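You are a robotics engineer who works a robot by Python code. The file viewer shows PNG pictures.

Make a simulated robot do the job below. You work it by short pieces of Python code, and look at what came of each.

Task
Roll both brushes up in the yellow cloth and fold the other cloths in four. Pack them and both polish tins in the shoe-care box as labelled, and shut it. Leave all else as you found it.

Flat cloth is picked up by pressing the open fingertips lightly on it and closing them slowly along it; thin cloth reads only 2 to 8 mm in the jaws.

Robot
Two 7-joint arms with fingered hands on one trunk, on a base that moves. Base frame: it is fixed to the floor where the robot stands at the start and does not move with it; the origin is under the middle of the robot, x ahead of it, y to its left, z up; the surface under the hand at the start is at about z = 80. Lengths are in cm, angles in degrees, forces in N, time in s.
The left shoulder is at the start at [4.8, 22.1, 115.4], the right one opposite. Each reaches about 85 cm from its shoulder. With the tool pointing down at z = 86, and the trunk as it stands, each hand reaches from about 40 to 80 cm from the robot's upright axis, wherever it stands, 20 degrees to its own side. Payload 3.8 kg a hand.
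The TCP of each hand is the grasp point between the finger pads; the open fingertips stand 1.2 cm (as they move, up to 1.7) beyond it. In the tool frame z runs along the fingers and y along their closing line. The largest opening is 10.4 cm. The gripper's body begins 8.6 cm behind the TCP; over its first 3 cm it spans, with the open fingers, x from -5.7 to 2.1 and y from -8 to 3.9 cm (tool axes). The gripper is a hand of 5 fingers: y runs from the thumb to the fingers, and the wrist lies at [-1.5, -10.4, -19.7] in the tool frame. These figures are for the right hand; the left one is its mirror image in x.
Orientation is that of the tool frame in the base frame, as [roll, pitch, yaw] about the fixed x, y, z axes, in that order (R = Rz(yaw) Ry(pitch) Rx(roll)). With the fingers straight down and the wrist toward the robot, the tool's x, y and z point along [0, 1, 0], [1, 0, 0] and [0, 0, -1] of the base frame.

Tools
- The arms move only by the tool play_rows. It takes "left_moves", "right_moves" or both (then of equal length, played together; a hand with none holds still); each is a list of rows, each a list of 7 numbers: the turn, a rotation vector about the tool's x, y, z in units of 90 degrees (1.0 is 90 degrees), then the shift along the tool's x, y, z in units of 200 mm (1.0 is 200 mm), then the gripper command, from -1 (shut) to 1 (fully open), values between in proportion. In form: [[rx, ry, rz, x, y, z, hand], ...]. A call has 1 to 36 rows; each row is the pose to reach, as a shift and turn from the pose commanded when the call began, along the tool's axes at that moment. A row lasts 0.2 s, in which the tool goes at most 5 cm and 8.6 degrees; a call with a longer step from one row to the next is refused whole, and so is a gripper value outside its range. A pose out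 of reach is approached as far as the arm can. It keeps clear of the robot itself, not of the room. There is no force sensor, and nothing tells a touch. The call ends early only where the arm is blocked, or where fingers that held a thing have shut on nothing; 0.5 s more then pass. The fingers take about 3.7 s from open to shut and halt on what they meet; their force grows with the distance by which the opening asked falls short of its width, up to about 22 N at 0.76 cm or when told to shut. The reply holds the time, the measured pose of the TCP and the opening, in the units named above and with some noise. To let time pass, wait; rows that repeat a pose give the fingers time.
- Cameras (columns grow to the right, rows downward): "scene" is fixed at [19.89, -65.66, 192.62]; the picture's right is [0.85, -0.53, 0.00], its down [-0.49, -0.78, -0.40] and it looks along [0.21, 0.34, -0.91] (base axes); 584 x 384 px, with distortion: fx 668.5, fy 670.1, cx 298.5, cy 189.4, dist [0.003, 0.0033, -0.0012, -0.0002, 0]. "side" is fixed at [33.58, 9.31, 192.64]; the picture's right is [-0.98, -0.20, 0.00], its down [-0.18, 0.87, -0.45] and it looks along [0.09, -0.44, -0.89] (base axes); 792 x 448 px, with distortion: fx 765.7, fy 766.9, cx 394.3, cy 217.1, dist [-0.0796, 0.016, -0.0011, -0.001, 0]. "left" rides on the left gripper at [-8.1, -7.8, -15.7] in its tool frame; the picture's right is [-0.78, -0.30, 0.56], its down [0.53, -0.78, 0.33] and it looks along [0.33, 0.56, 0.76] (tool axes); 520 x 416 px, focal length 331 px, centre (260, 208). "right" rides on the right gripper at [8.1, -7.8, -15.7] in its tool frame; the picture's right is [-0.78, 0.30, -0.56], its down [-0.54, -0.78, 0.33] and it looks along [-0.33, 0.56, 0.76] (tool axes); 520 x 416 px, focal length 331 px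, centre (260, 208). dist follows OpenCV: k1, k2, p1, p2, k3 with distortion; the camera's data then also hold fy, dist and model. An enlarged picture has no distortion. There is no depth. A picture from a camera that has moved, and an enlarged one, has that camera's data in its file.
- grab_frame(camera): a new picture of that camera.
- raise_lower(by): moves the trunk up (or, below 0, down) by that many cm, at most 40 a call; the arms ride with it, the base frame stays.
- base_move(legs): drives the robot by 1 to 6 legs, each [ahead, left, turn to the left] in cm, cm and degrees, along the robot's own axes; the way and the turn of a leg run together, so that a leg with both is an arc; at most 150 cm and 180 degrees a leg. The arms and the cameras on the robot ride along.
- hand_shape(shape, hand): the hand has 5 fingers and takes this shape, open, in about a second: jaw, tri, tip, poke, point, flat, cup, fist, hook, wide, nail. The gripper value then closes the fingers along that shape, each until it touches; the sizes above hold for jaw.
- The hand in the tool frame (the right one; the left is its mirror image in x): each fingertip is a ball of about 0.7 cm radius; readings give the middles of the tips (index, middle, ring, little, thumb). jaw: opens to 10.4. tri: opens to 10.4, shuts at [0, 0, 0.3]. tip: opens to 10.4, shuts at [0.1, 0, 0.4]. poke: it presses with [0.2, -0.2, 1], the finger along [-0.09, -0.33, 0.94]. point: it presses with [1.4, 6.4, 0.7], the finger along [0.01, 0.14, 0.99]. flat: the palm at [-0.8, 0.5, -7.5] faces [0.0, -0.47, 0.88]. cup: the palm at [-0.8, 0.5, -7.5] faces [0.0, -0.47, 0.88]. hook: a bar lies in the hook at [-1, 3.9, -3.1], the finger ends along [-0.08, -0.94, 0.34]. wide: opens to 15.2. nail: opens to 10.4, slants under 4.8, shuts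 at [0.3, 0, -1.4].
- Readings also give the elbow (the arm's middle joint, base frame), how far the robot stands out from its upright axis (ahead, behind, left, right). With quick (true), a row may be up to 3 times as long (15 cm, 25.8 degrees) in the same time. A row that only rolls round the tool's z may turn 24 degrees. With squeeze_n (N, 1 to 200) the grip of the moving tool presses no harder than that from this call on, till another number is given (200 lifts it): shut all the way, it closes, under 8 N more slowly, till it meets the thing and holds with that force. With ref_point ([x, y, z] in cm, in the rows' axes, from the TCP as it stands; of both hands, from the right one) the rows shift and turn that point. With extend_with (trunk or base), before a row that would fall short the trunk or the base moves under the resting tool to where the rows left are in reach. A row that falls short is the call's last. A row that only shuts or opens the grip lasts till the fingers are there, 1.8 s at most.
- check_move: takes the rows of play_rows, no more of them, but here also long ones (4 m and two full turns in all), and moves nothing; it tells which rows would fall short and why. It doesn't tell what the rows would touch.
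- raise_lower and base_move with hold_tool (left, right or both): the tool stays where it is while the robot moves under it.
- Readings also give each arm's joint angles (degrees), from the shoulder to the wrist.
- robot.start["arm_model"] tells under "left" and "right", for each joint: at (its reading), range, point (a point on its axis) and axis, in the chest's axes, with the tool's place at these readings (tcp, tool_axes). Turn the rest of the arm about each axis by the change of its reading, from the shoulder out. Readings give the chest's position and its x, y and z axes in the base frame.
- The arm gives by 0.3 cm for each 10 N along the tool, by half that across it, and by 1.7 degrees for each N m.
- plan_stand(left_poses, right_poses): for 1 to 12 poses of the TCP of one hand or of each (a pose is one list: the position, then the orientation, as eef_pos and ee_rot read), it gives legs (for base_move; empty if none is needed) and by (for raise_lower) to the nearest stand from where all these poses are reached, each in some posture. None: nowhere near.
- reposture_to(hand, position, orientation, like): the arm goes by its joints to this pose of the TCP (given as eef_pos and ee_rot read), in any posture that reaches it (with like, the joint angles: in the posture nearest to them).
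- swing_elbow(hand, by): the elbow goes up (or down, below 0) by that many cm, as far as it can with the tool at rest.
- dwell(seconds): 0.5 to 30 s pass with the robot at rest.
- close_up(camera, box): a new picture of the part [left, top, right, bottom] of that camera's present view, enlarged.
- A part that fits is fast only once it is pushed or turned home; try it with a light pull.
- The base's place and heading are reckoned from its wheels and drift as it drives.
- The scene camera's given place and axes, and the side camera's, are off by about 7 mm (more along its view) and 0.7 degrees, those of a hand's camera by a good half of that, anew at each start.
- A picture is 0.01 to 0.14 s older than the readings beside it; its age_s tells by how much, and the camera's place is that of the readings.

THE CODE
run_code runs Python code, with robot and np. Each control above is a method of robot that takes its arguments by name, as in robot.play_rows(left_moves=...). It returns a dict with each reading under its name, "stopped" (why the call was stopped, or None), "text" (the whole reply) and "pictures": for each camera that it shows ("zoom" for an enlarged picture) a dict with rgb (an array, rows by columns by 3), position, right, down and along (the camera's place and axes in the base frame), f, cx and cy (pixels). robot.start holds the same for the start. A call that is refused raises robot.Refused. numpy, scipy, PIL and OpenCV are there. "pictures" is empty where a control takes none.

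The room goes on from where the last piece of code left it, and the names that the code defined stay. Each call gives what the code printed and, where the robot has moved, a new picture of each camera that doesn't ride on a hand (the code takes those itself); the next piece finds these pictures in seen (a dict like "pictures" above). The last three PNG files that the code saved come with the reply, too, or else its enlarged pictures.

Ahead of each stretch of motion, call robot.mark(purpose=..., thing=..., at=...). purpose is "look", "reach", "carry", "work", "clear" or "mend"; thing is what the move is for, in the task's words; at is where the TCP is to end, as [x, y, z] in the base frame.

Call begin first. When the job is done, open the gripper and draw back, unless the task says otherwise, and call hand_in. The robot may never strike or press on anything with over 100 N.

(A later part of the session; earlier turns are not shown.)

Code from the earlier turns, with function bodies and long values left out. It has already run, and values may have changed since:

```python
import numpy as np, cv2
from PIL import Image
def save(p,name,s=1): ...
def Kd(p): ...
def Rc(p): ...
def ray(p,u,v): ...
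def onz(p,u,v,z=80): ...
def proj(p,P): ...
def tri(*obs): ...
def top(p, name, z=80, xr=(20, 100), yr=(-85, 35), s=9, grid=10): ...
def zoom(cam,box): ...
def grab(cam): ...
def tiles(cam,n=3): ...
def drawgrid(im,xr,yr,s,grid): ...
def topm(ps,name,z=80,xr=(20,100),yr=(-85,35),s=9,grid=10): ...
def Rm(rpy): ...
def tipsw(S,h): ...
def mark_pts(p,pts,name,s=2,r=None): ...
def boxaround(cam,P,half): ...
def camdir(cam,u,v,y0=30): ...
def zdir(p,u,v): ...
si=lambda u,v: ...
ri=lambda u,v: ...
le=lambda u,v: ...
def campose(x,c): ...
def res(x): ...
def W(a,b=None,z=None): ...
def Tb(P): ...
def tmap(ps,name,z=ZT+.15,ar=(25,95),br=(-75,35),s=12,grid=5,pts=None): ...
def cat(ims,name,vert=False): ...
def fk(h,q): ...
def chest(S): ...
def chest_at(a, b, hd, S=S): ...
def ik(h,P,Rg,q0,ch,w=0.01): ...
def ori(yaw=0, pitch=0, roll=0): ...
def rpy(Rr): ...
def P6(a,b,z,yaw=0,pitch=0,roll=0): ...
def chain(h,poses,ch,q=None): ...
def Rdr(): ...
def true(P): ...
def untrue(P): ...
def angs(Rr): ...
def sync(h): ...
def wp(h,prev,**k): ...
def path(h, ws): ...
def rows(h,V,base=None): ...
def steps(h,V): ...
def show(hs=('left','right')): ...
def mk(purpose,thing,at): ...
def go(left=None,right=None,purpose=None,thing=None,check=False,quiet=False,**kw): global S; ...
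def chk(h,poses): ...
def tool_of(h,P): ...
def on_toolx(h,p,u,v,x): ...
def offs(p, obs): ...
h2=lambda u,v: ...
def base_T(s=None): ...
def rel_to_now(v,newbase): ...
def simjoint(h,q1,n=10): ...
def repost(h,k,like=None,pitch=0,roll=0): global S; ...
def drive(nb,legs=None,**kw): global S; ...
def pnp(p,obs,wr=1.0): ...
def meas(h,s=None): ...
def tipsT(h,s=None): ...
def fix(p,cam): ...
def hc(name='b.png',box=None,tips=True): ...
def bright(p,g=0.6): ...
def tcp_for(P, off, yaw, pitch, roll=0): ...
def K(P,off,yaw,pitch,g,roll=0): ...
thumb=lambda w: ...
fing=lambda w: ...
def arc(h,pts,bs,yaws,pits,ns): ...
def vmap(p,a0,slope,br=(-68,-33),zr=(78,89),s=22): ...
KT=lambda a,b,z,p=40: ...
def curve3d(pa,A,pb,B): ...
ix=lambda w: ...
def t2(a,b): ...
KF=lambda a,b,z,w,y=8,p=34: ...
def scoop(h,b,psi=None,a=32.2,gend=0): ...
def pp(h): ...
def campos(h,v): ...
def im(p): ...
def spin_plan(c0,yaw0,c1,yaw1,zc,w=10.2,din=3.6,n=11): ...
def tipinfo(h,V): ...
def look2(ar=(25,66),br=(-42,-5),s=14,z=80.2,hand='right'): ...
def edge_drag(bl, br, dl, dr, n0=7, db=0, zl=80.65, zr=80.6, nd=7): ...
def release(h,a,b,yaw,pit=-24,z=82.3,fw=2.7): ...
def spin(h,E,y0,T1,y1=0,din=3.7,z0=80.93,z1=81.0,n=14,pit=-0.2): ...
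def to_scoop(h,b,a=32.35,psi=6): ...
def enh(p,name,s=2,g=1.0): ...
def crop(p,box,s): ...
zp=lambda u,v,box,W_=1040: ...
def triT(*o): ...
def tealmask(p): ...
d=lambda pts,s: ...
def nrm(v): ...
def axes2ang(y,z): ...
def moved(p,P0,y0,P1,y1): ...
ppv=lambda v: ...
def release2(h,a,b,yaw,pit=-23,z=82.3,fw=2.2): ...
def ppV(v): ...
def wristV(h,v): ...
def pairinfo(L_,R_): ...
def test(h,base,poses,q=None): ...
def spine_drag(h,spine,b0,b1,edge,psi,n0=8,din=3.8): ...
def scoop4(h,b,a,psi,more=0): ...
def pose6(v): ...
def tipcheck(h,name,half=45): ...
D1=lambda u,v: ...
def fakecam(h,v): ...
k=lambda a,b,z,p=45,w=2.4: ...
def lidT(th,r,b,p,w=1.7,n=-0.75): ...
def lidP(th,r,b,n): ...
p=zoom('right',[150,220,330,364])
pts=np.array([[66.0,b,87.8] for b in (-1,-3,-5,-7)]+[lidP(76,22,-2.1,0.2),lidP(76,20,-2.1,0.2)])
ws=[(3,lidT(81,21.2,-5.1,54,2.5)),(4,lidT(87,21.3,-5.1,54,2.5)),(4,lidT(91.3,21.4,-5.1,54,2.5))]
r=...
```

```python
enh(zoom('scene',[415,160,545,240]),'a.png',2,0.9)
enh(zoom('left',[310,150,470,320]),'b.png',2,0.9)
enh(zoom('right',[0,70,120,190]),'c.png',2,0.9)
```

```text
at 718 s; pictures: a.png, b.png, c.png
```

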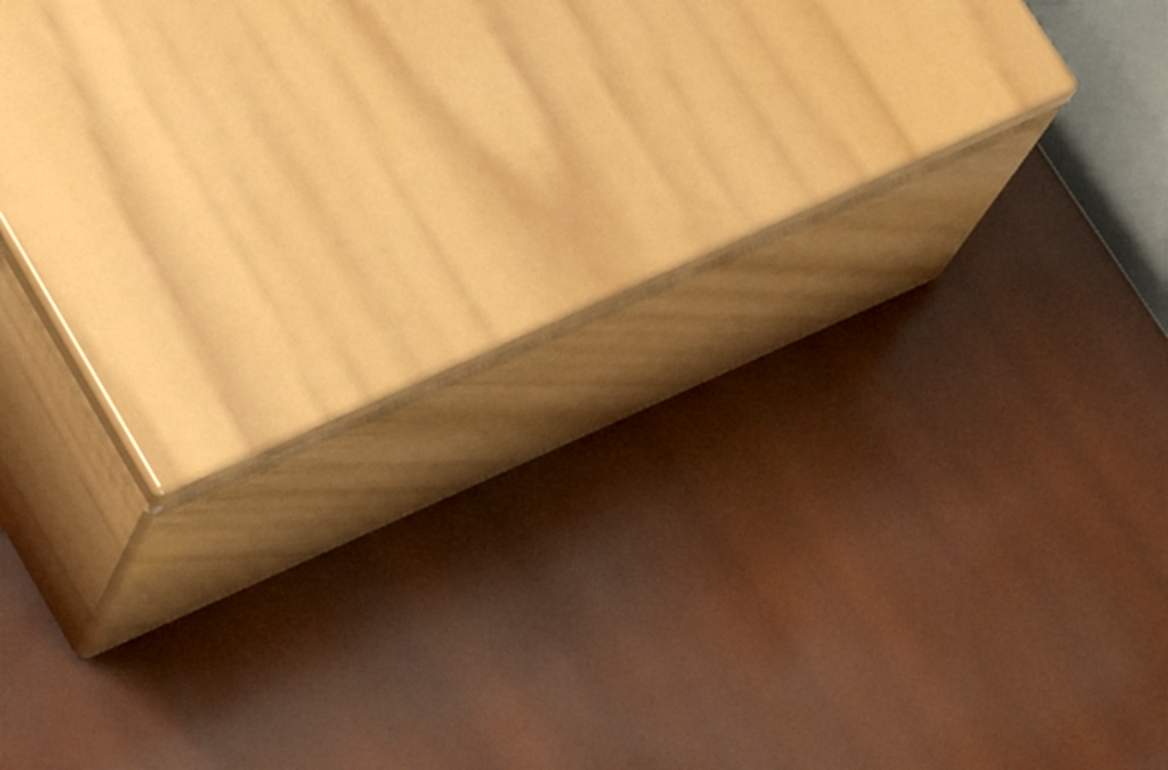

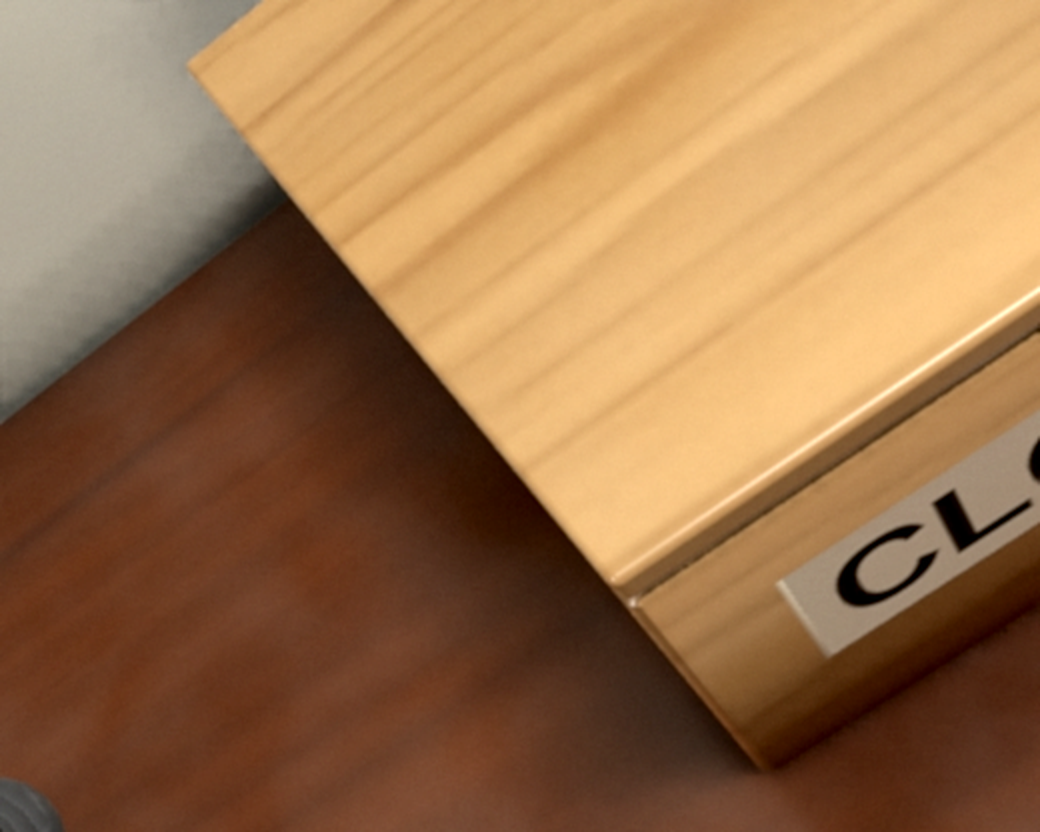

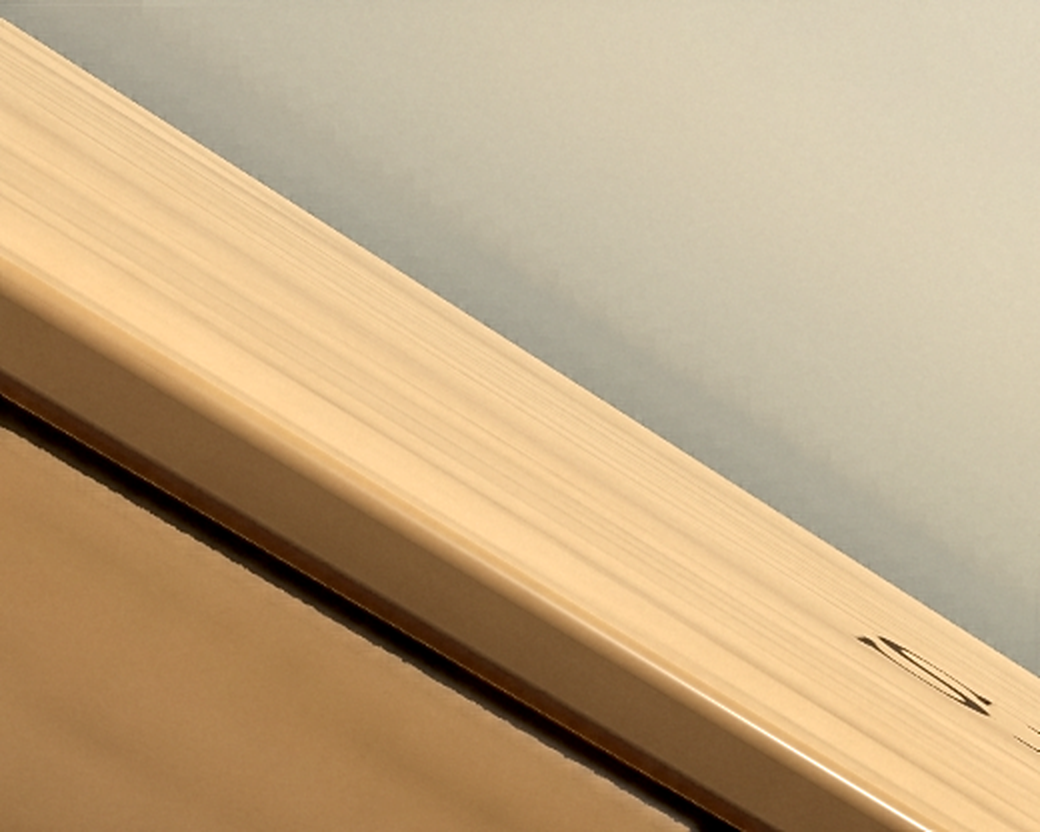

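```python
wr=[(3,dict(a=63.2,z=88.6,b=-5.4,pitch=53,g=4.2)),(5,dict(a=58.5,z=93.5,b=-11,pitch=42,g=7.4)),(6,dict(a=55,z=100,b=-20,pitch=28,g=10.4))]
wl=[(14,dict(a=56,b=31,z=103,yaw=-5,pitch=20,g=10.4))]
r=go(right=wr,left=wl,check=True); print(tipinfo('right',path('right',wr)))
if 'every row' in r['text']:
    r=go(right=wr,left=wl,purpose='clear',thing='shoe-care box')
    hc('b.png',tips=False)
    p1=zoom('scene',[280,0,584,240]); p2=zoom('side',[0,130,400,448])
    cat([enh(p1,None,1.2,0.9),enh(p2,None,1.2,0.9)],'a.png')
```

```text
14 {'left': (np.float64(0.71), np.float64(0.48)), 'right': (np.float64(2.3), np.float64(2.75))} right hand would fall short: row 12, 13, 14 (row 12: joint 4 at its end (1 is at the shoulder); short by 2.0 cm and 2.0 degrees; the last pose is in reach with the trunk moved by 10.0 cm; with extend_with the robot looks for a place from which the rows are in reach)
left fingertips at the last pose, as now bent (base frame): [[61.9, 20.5, 103.6], [62.2, 22.2, 103.6], [62.5, 23.9, 103.9], [62.6, 25.4, 105.1], [56.0, 22.4, 101.4]]
right fingertips at the last pose, as now bent (base frame): [[52.9, -28.4, 100.1], [52.6, -30.0, 100.1], [52.2, -31.7, 100.5], [51.7, -33.1, 101.7], [49.3, -28.5, 98.4]]
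[[64.1, 86.5, 66.7, 89.9], [62.9, 86.3, 66.0, 90.2], [61.7, 86.1, 65.2, 90.6], [60.5, 86.3, 64.5, 91.2], [59.2, 87.0, 63.8, 92.3], [57.9, 88.1, 63.1, 93.6], [56.5, 89.2, 62.5, 94.9], [55.4, 90.3, 62.1, 96.1], [54.3, 91.4, 61.7, 97.3], [53.2, 92.6, 61.3, 98.6], [52.1, 93.9, 61.0, 99.8], [51.2, 95.2, 60.8, 100.9], [50.4, 96.2, 60.6, 101.8], [49.9, 96.9, 60.4, 102.4]]
at 718 s; pictures: scene, side
```

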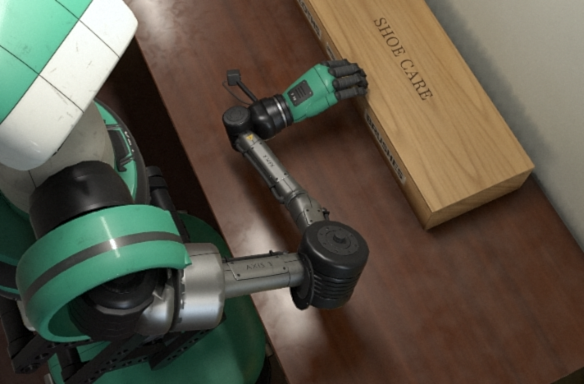

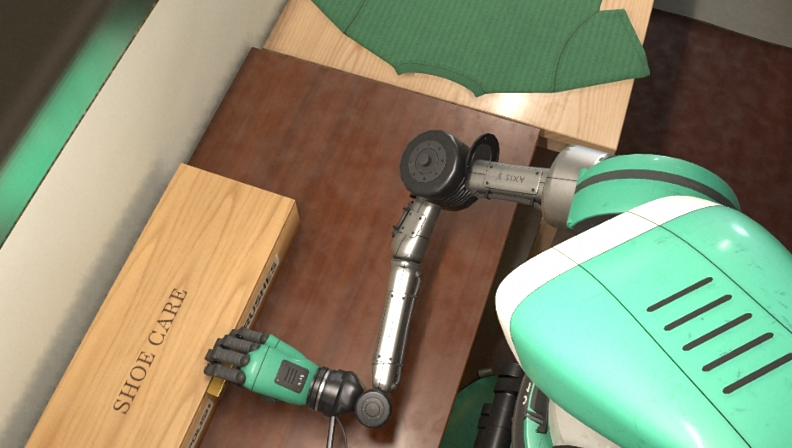

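```python
for e in [dict(a=54,z=94,b=-7,pitch=32,yaw=8),dict(a=53,z=95,b=-5,pitch=35,yaw=15),dict(a=52,z=95,b=-5,pitch=30,yaw=20),dict(a=55,z=97,b=-6,pitch=35,yaw=10)]:
    m={k:(0.45*v+0.55*dict(a=63.2,z=88.6,b=-5.4,pitch=53,yaw=0)[k]) for k,v in e.items()}
    wr=[(3,dict(a=63.2,z=88.6,b=-5.2,pitch=53,g=4.2)),(5,dict(g=7.2,**m)),(6,dict(g=10.4,**e))]
    print(e); r=go(right=wr,left=wl,check=True)
```

```text
{'a': 54, 'z': 94, 'b': -7, 'pitch': 32, 'yaw': 8}
14 {'left': (np.float64(0.71), np.float64(0.48)), 'right': (np.float64(1.16), np.float64(2.51))} every row is in reach
left fingertips at the last pose, as now bent (base frame): [[61.9, 20.5, 103.6], [62.2, 22.2, 103.6], [62.5, 23.9, 103.9], [62.6, 25.4, 105.1], [56.0, 22.4, 101.4]]
right fingertips at the last pose, as now bent (base frame): [[53.4, -15.1, 94.2], [53.4, -16.8, 94.2], [53.2, -18.5, 94.6], [52.8, -20.0, 95.8], [50.0, -15.7, 92.2]]
{'a': 53, 'z': 95, 'b': -5, 'pitch': 35, 'yaw': 15}
14 {'left': (np.float64(0.71), np.float64(0.48)), 'right': (np.float64(1.3), np.float64(2.66))} every row is in reach
left fingertips at the last pose, as now bent (base frame): [[61.9, 20.5, 103.6], [62.2, 22.2, 103.6], [62.5, 23.9, 103.9], [62.6, 25.4, 105.1], [56.0, 22.4, 101.4]]
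right fingertips at the last pose, as now bent (base frame): [[52.5, -12.7, 95.3], [52.7, -14.4, 95.3], [52.8, -16.1, 95.6], [52.5, -17.7, 96.9], [49.4, -13.8, 93.2]]
{'a': 52, 'z': 95, 'b': -5, 'pitch': 30, 'yaw': 20}
14 {'left': (np.float64(0.71), np.float64(0.48)), 'right': (np.float64(1.39), np.float64(3.49))} every row is in reach
left fingertips at the last pose, as now bent (base frame): [[61.9, 20.5, 103.6], [62.2, 22.2, 103.6], [62.5, 23.9, 103.9], [62.6, 25.4, 105.1], [56.0, 22.4, 101.4]]
right fingertips at the last pose, as now bent (base frame): [[51.5, -12.5, 95.2], [51.9, -14.1, 95.2], [52.1, -15.8, 95.5], [52.0, -17.4, 96.8], [48.3, -13.8, 93.3]]
{'a': 55, 'z': 97, 'b': -6, 'pitch': 35, 'yaw': 10}
14 {'left': (np.float64(0.71), np.float64(0.48)), 'right': (np.float64(1.26), np.float64(2.3))} every row is in reach
left fingertips at the last pose, as now bent (base frame): [[61.9, 20.5, 103.6], [62.2, 22.2, 103.6], [62.5, 23.9, 103.9], [62.6, 25.4, 105.1], [56.0, 22.4, 101.4]]
right fingertips at the last pose, as now bent (base frame): [[54.4, -14.1, 97.3], [54.5, -15.8, 97.3], [54.4, -17.5, 97.7], [54.0, -19.1, 98.9], [51.2, -14.9, 95.2]]
at 718 s; pictures: scene, side
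```

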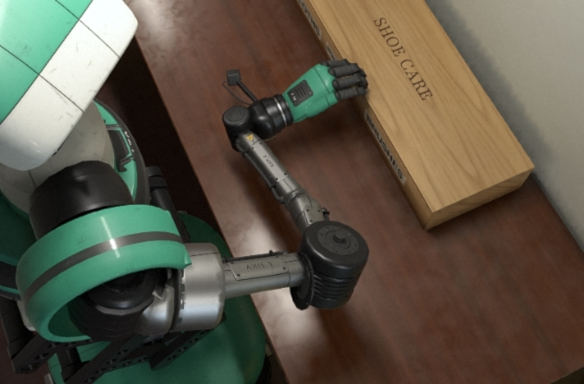

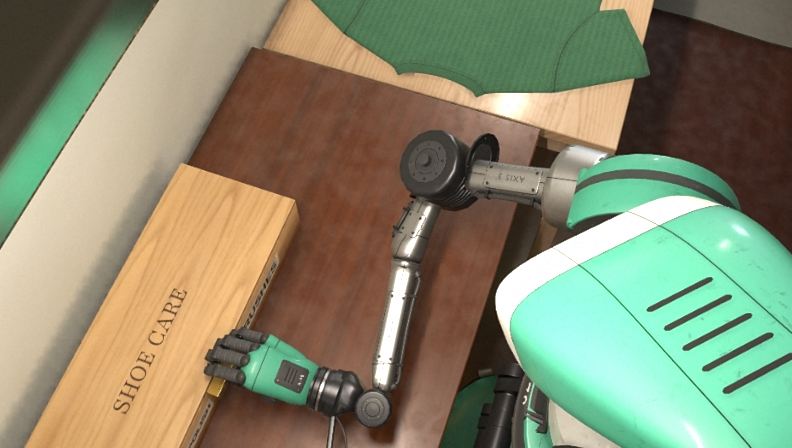

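```python
e=dict(a=53,z=95,b=-5,pitch=35,yaw=15)
m={k:(0.45*v+0.55*dict(a=63.2,z=88.6,b=-5.4,pitch=53,yaw=0)[k]) for k,v in e.items()}
wr=[(3,dict(a=63.2,z=88.6,b=-5.2,pitch=53,g=4.2)),(5,dict(g=7.2,**m)),(6,dict(g=10.4,**e))]
r=go(right=wr,left=wl,purpose='clear',thing='shoe-care box')
hc('b.png',tips=False)
p1=zoom('scene',[280,0,584,240]); p2=zoom('side',[0,130,400,448])
cat([enh(p1,None,1.2,0.9),enh(p2,None,1.2,0.9)],'a.png')
```

```text
left meas [ 55.98  31.07 103.01  -5.23  19.7   -0.21] w 9.9 cmd [ 56.   31.  103.   -5.   20.   -0.1  10.4] q [ 87 117 -78 130  83 -34  16]
right meas [52.94 -4.95 94.98 15.14 35.1  -0.24] w 10.38 cmd [53.  -5.  95.  15.  35.   0.  10.4] q [  80   27 -101  137   -7  -96   93]
at 721 s; pictures: scene, side, b.png, a.png
```

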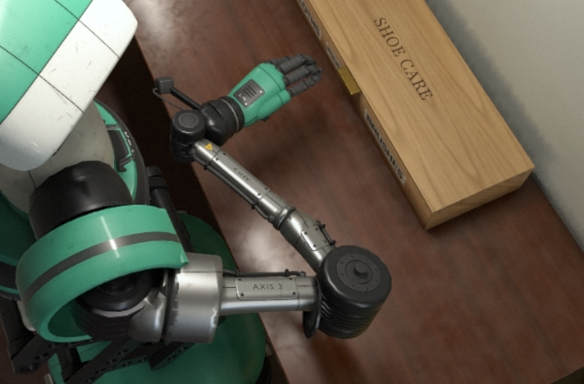

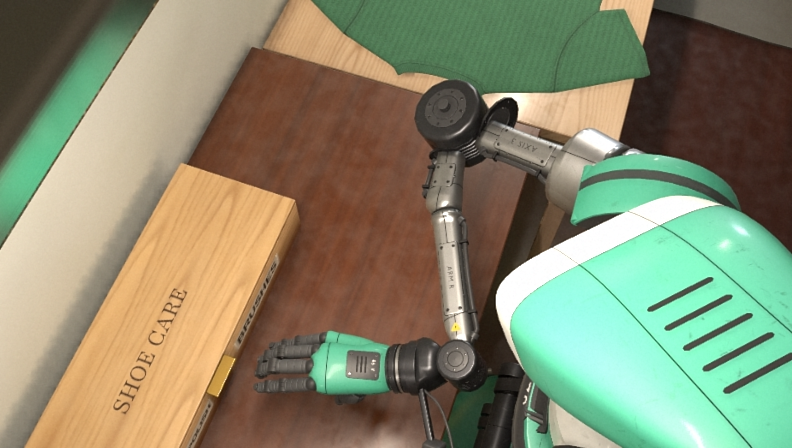

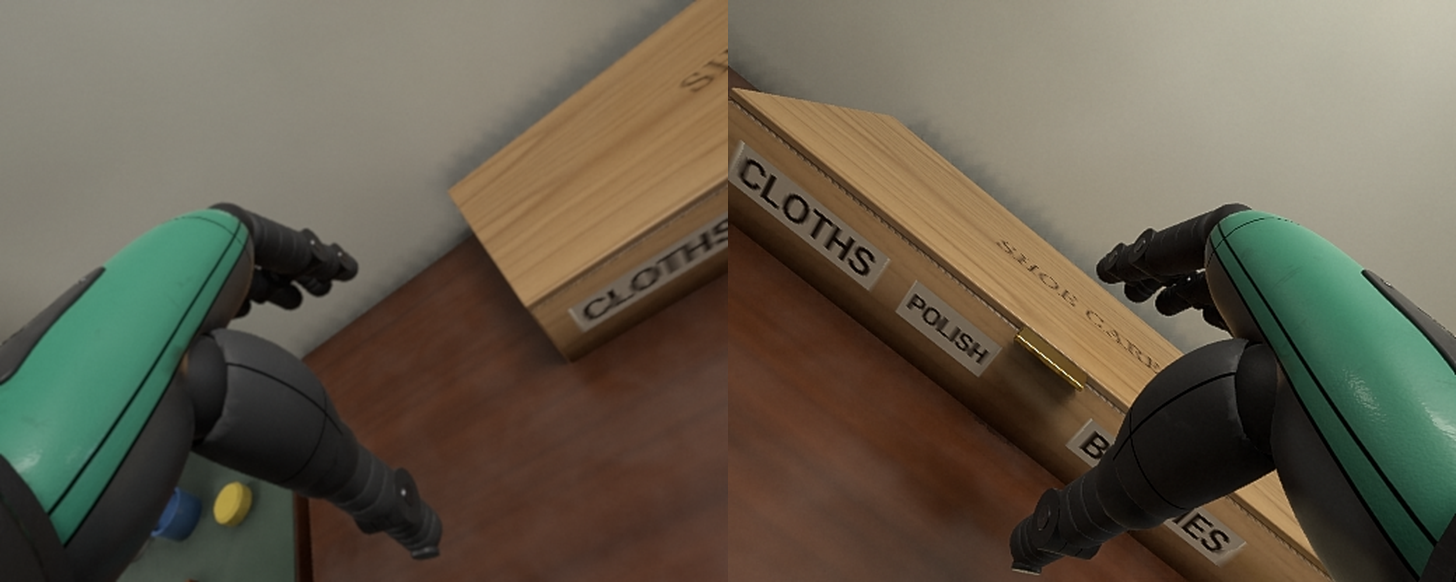

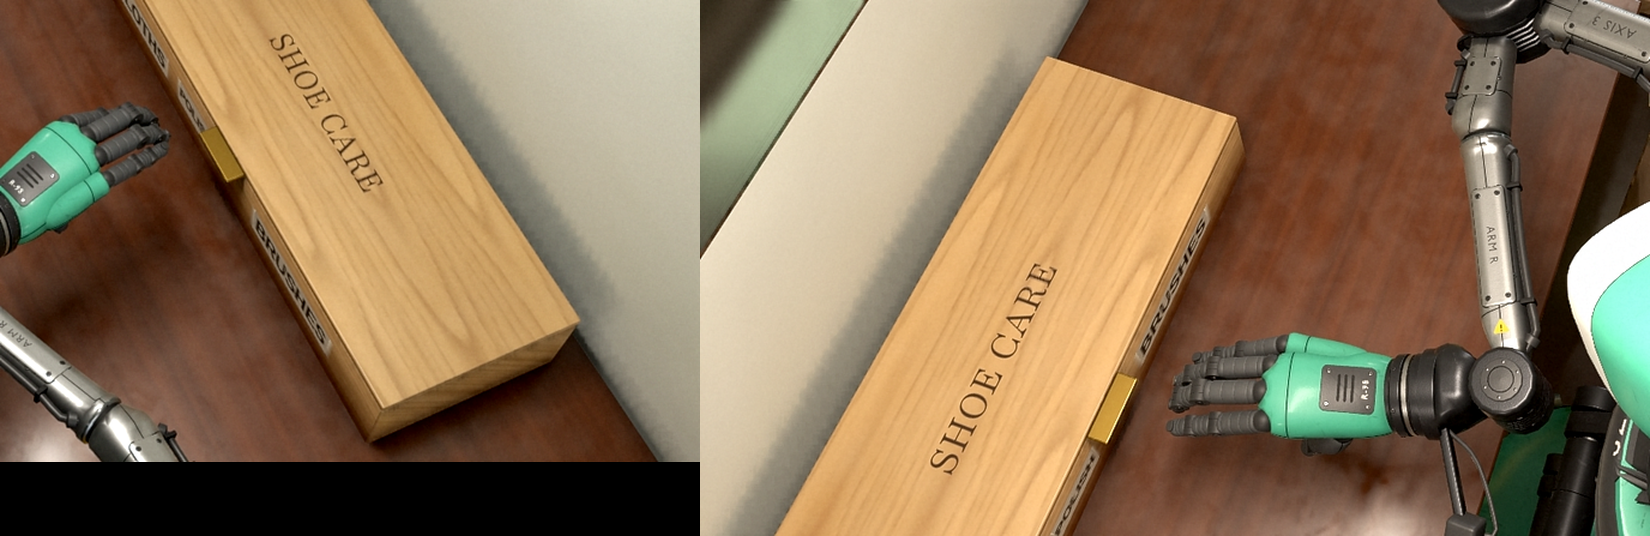

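```python
sp=robot.start['pictures']; print(sp.keys())
A=cat([Image.fromarray(sp['scene']['rgb']),Image.fromarray(sp['side']['rgb'])],'a.png')
B=cat([Image.fromarray(grab('scene')['rgb']),Image.fromarray(grab('side')['rgb'])],'b.png')
enh(zoom('left',[90,310,230,416]),'c.png',1,0.8)
```

```text
dict_keys(['scene', 'right', 'left', 'side'])
at 721 s; pictures: a.png, b.png, c.png
```

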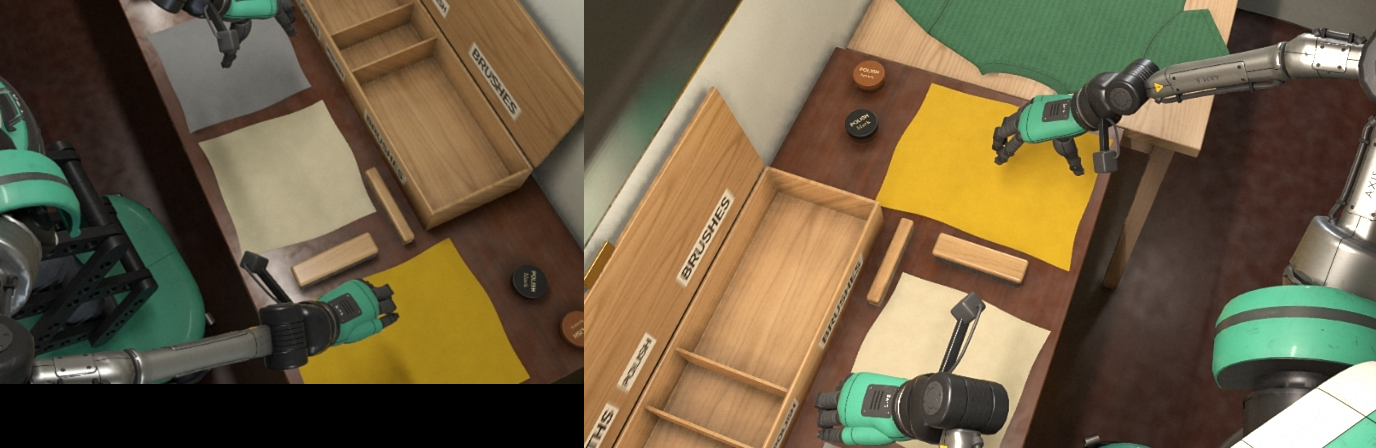

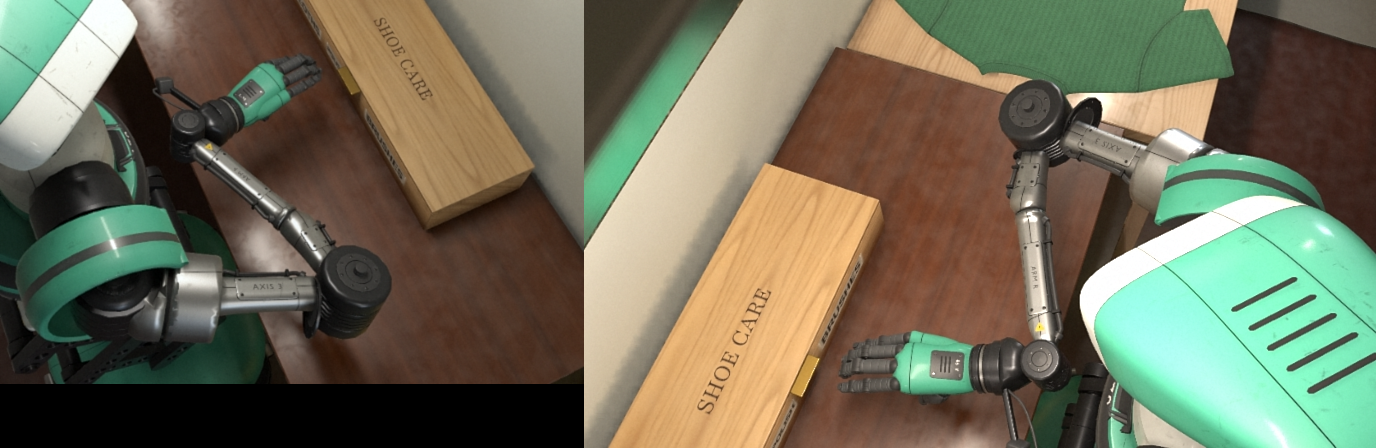

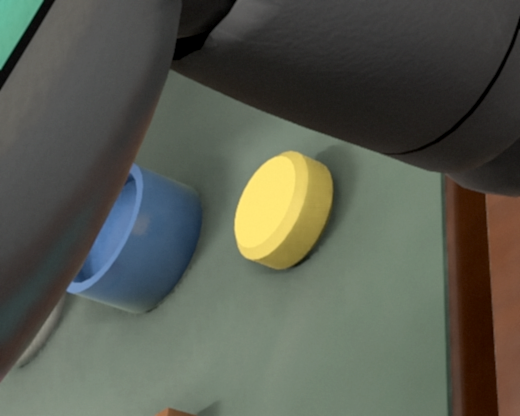

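Request:
hand_in()

```text
Handed in.
```

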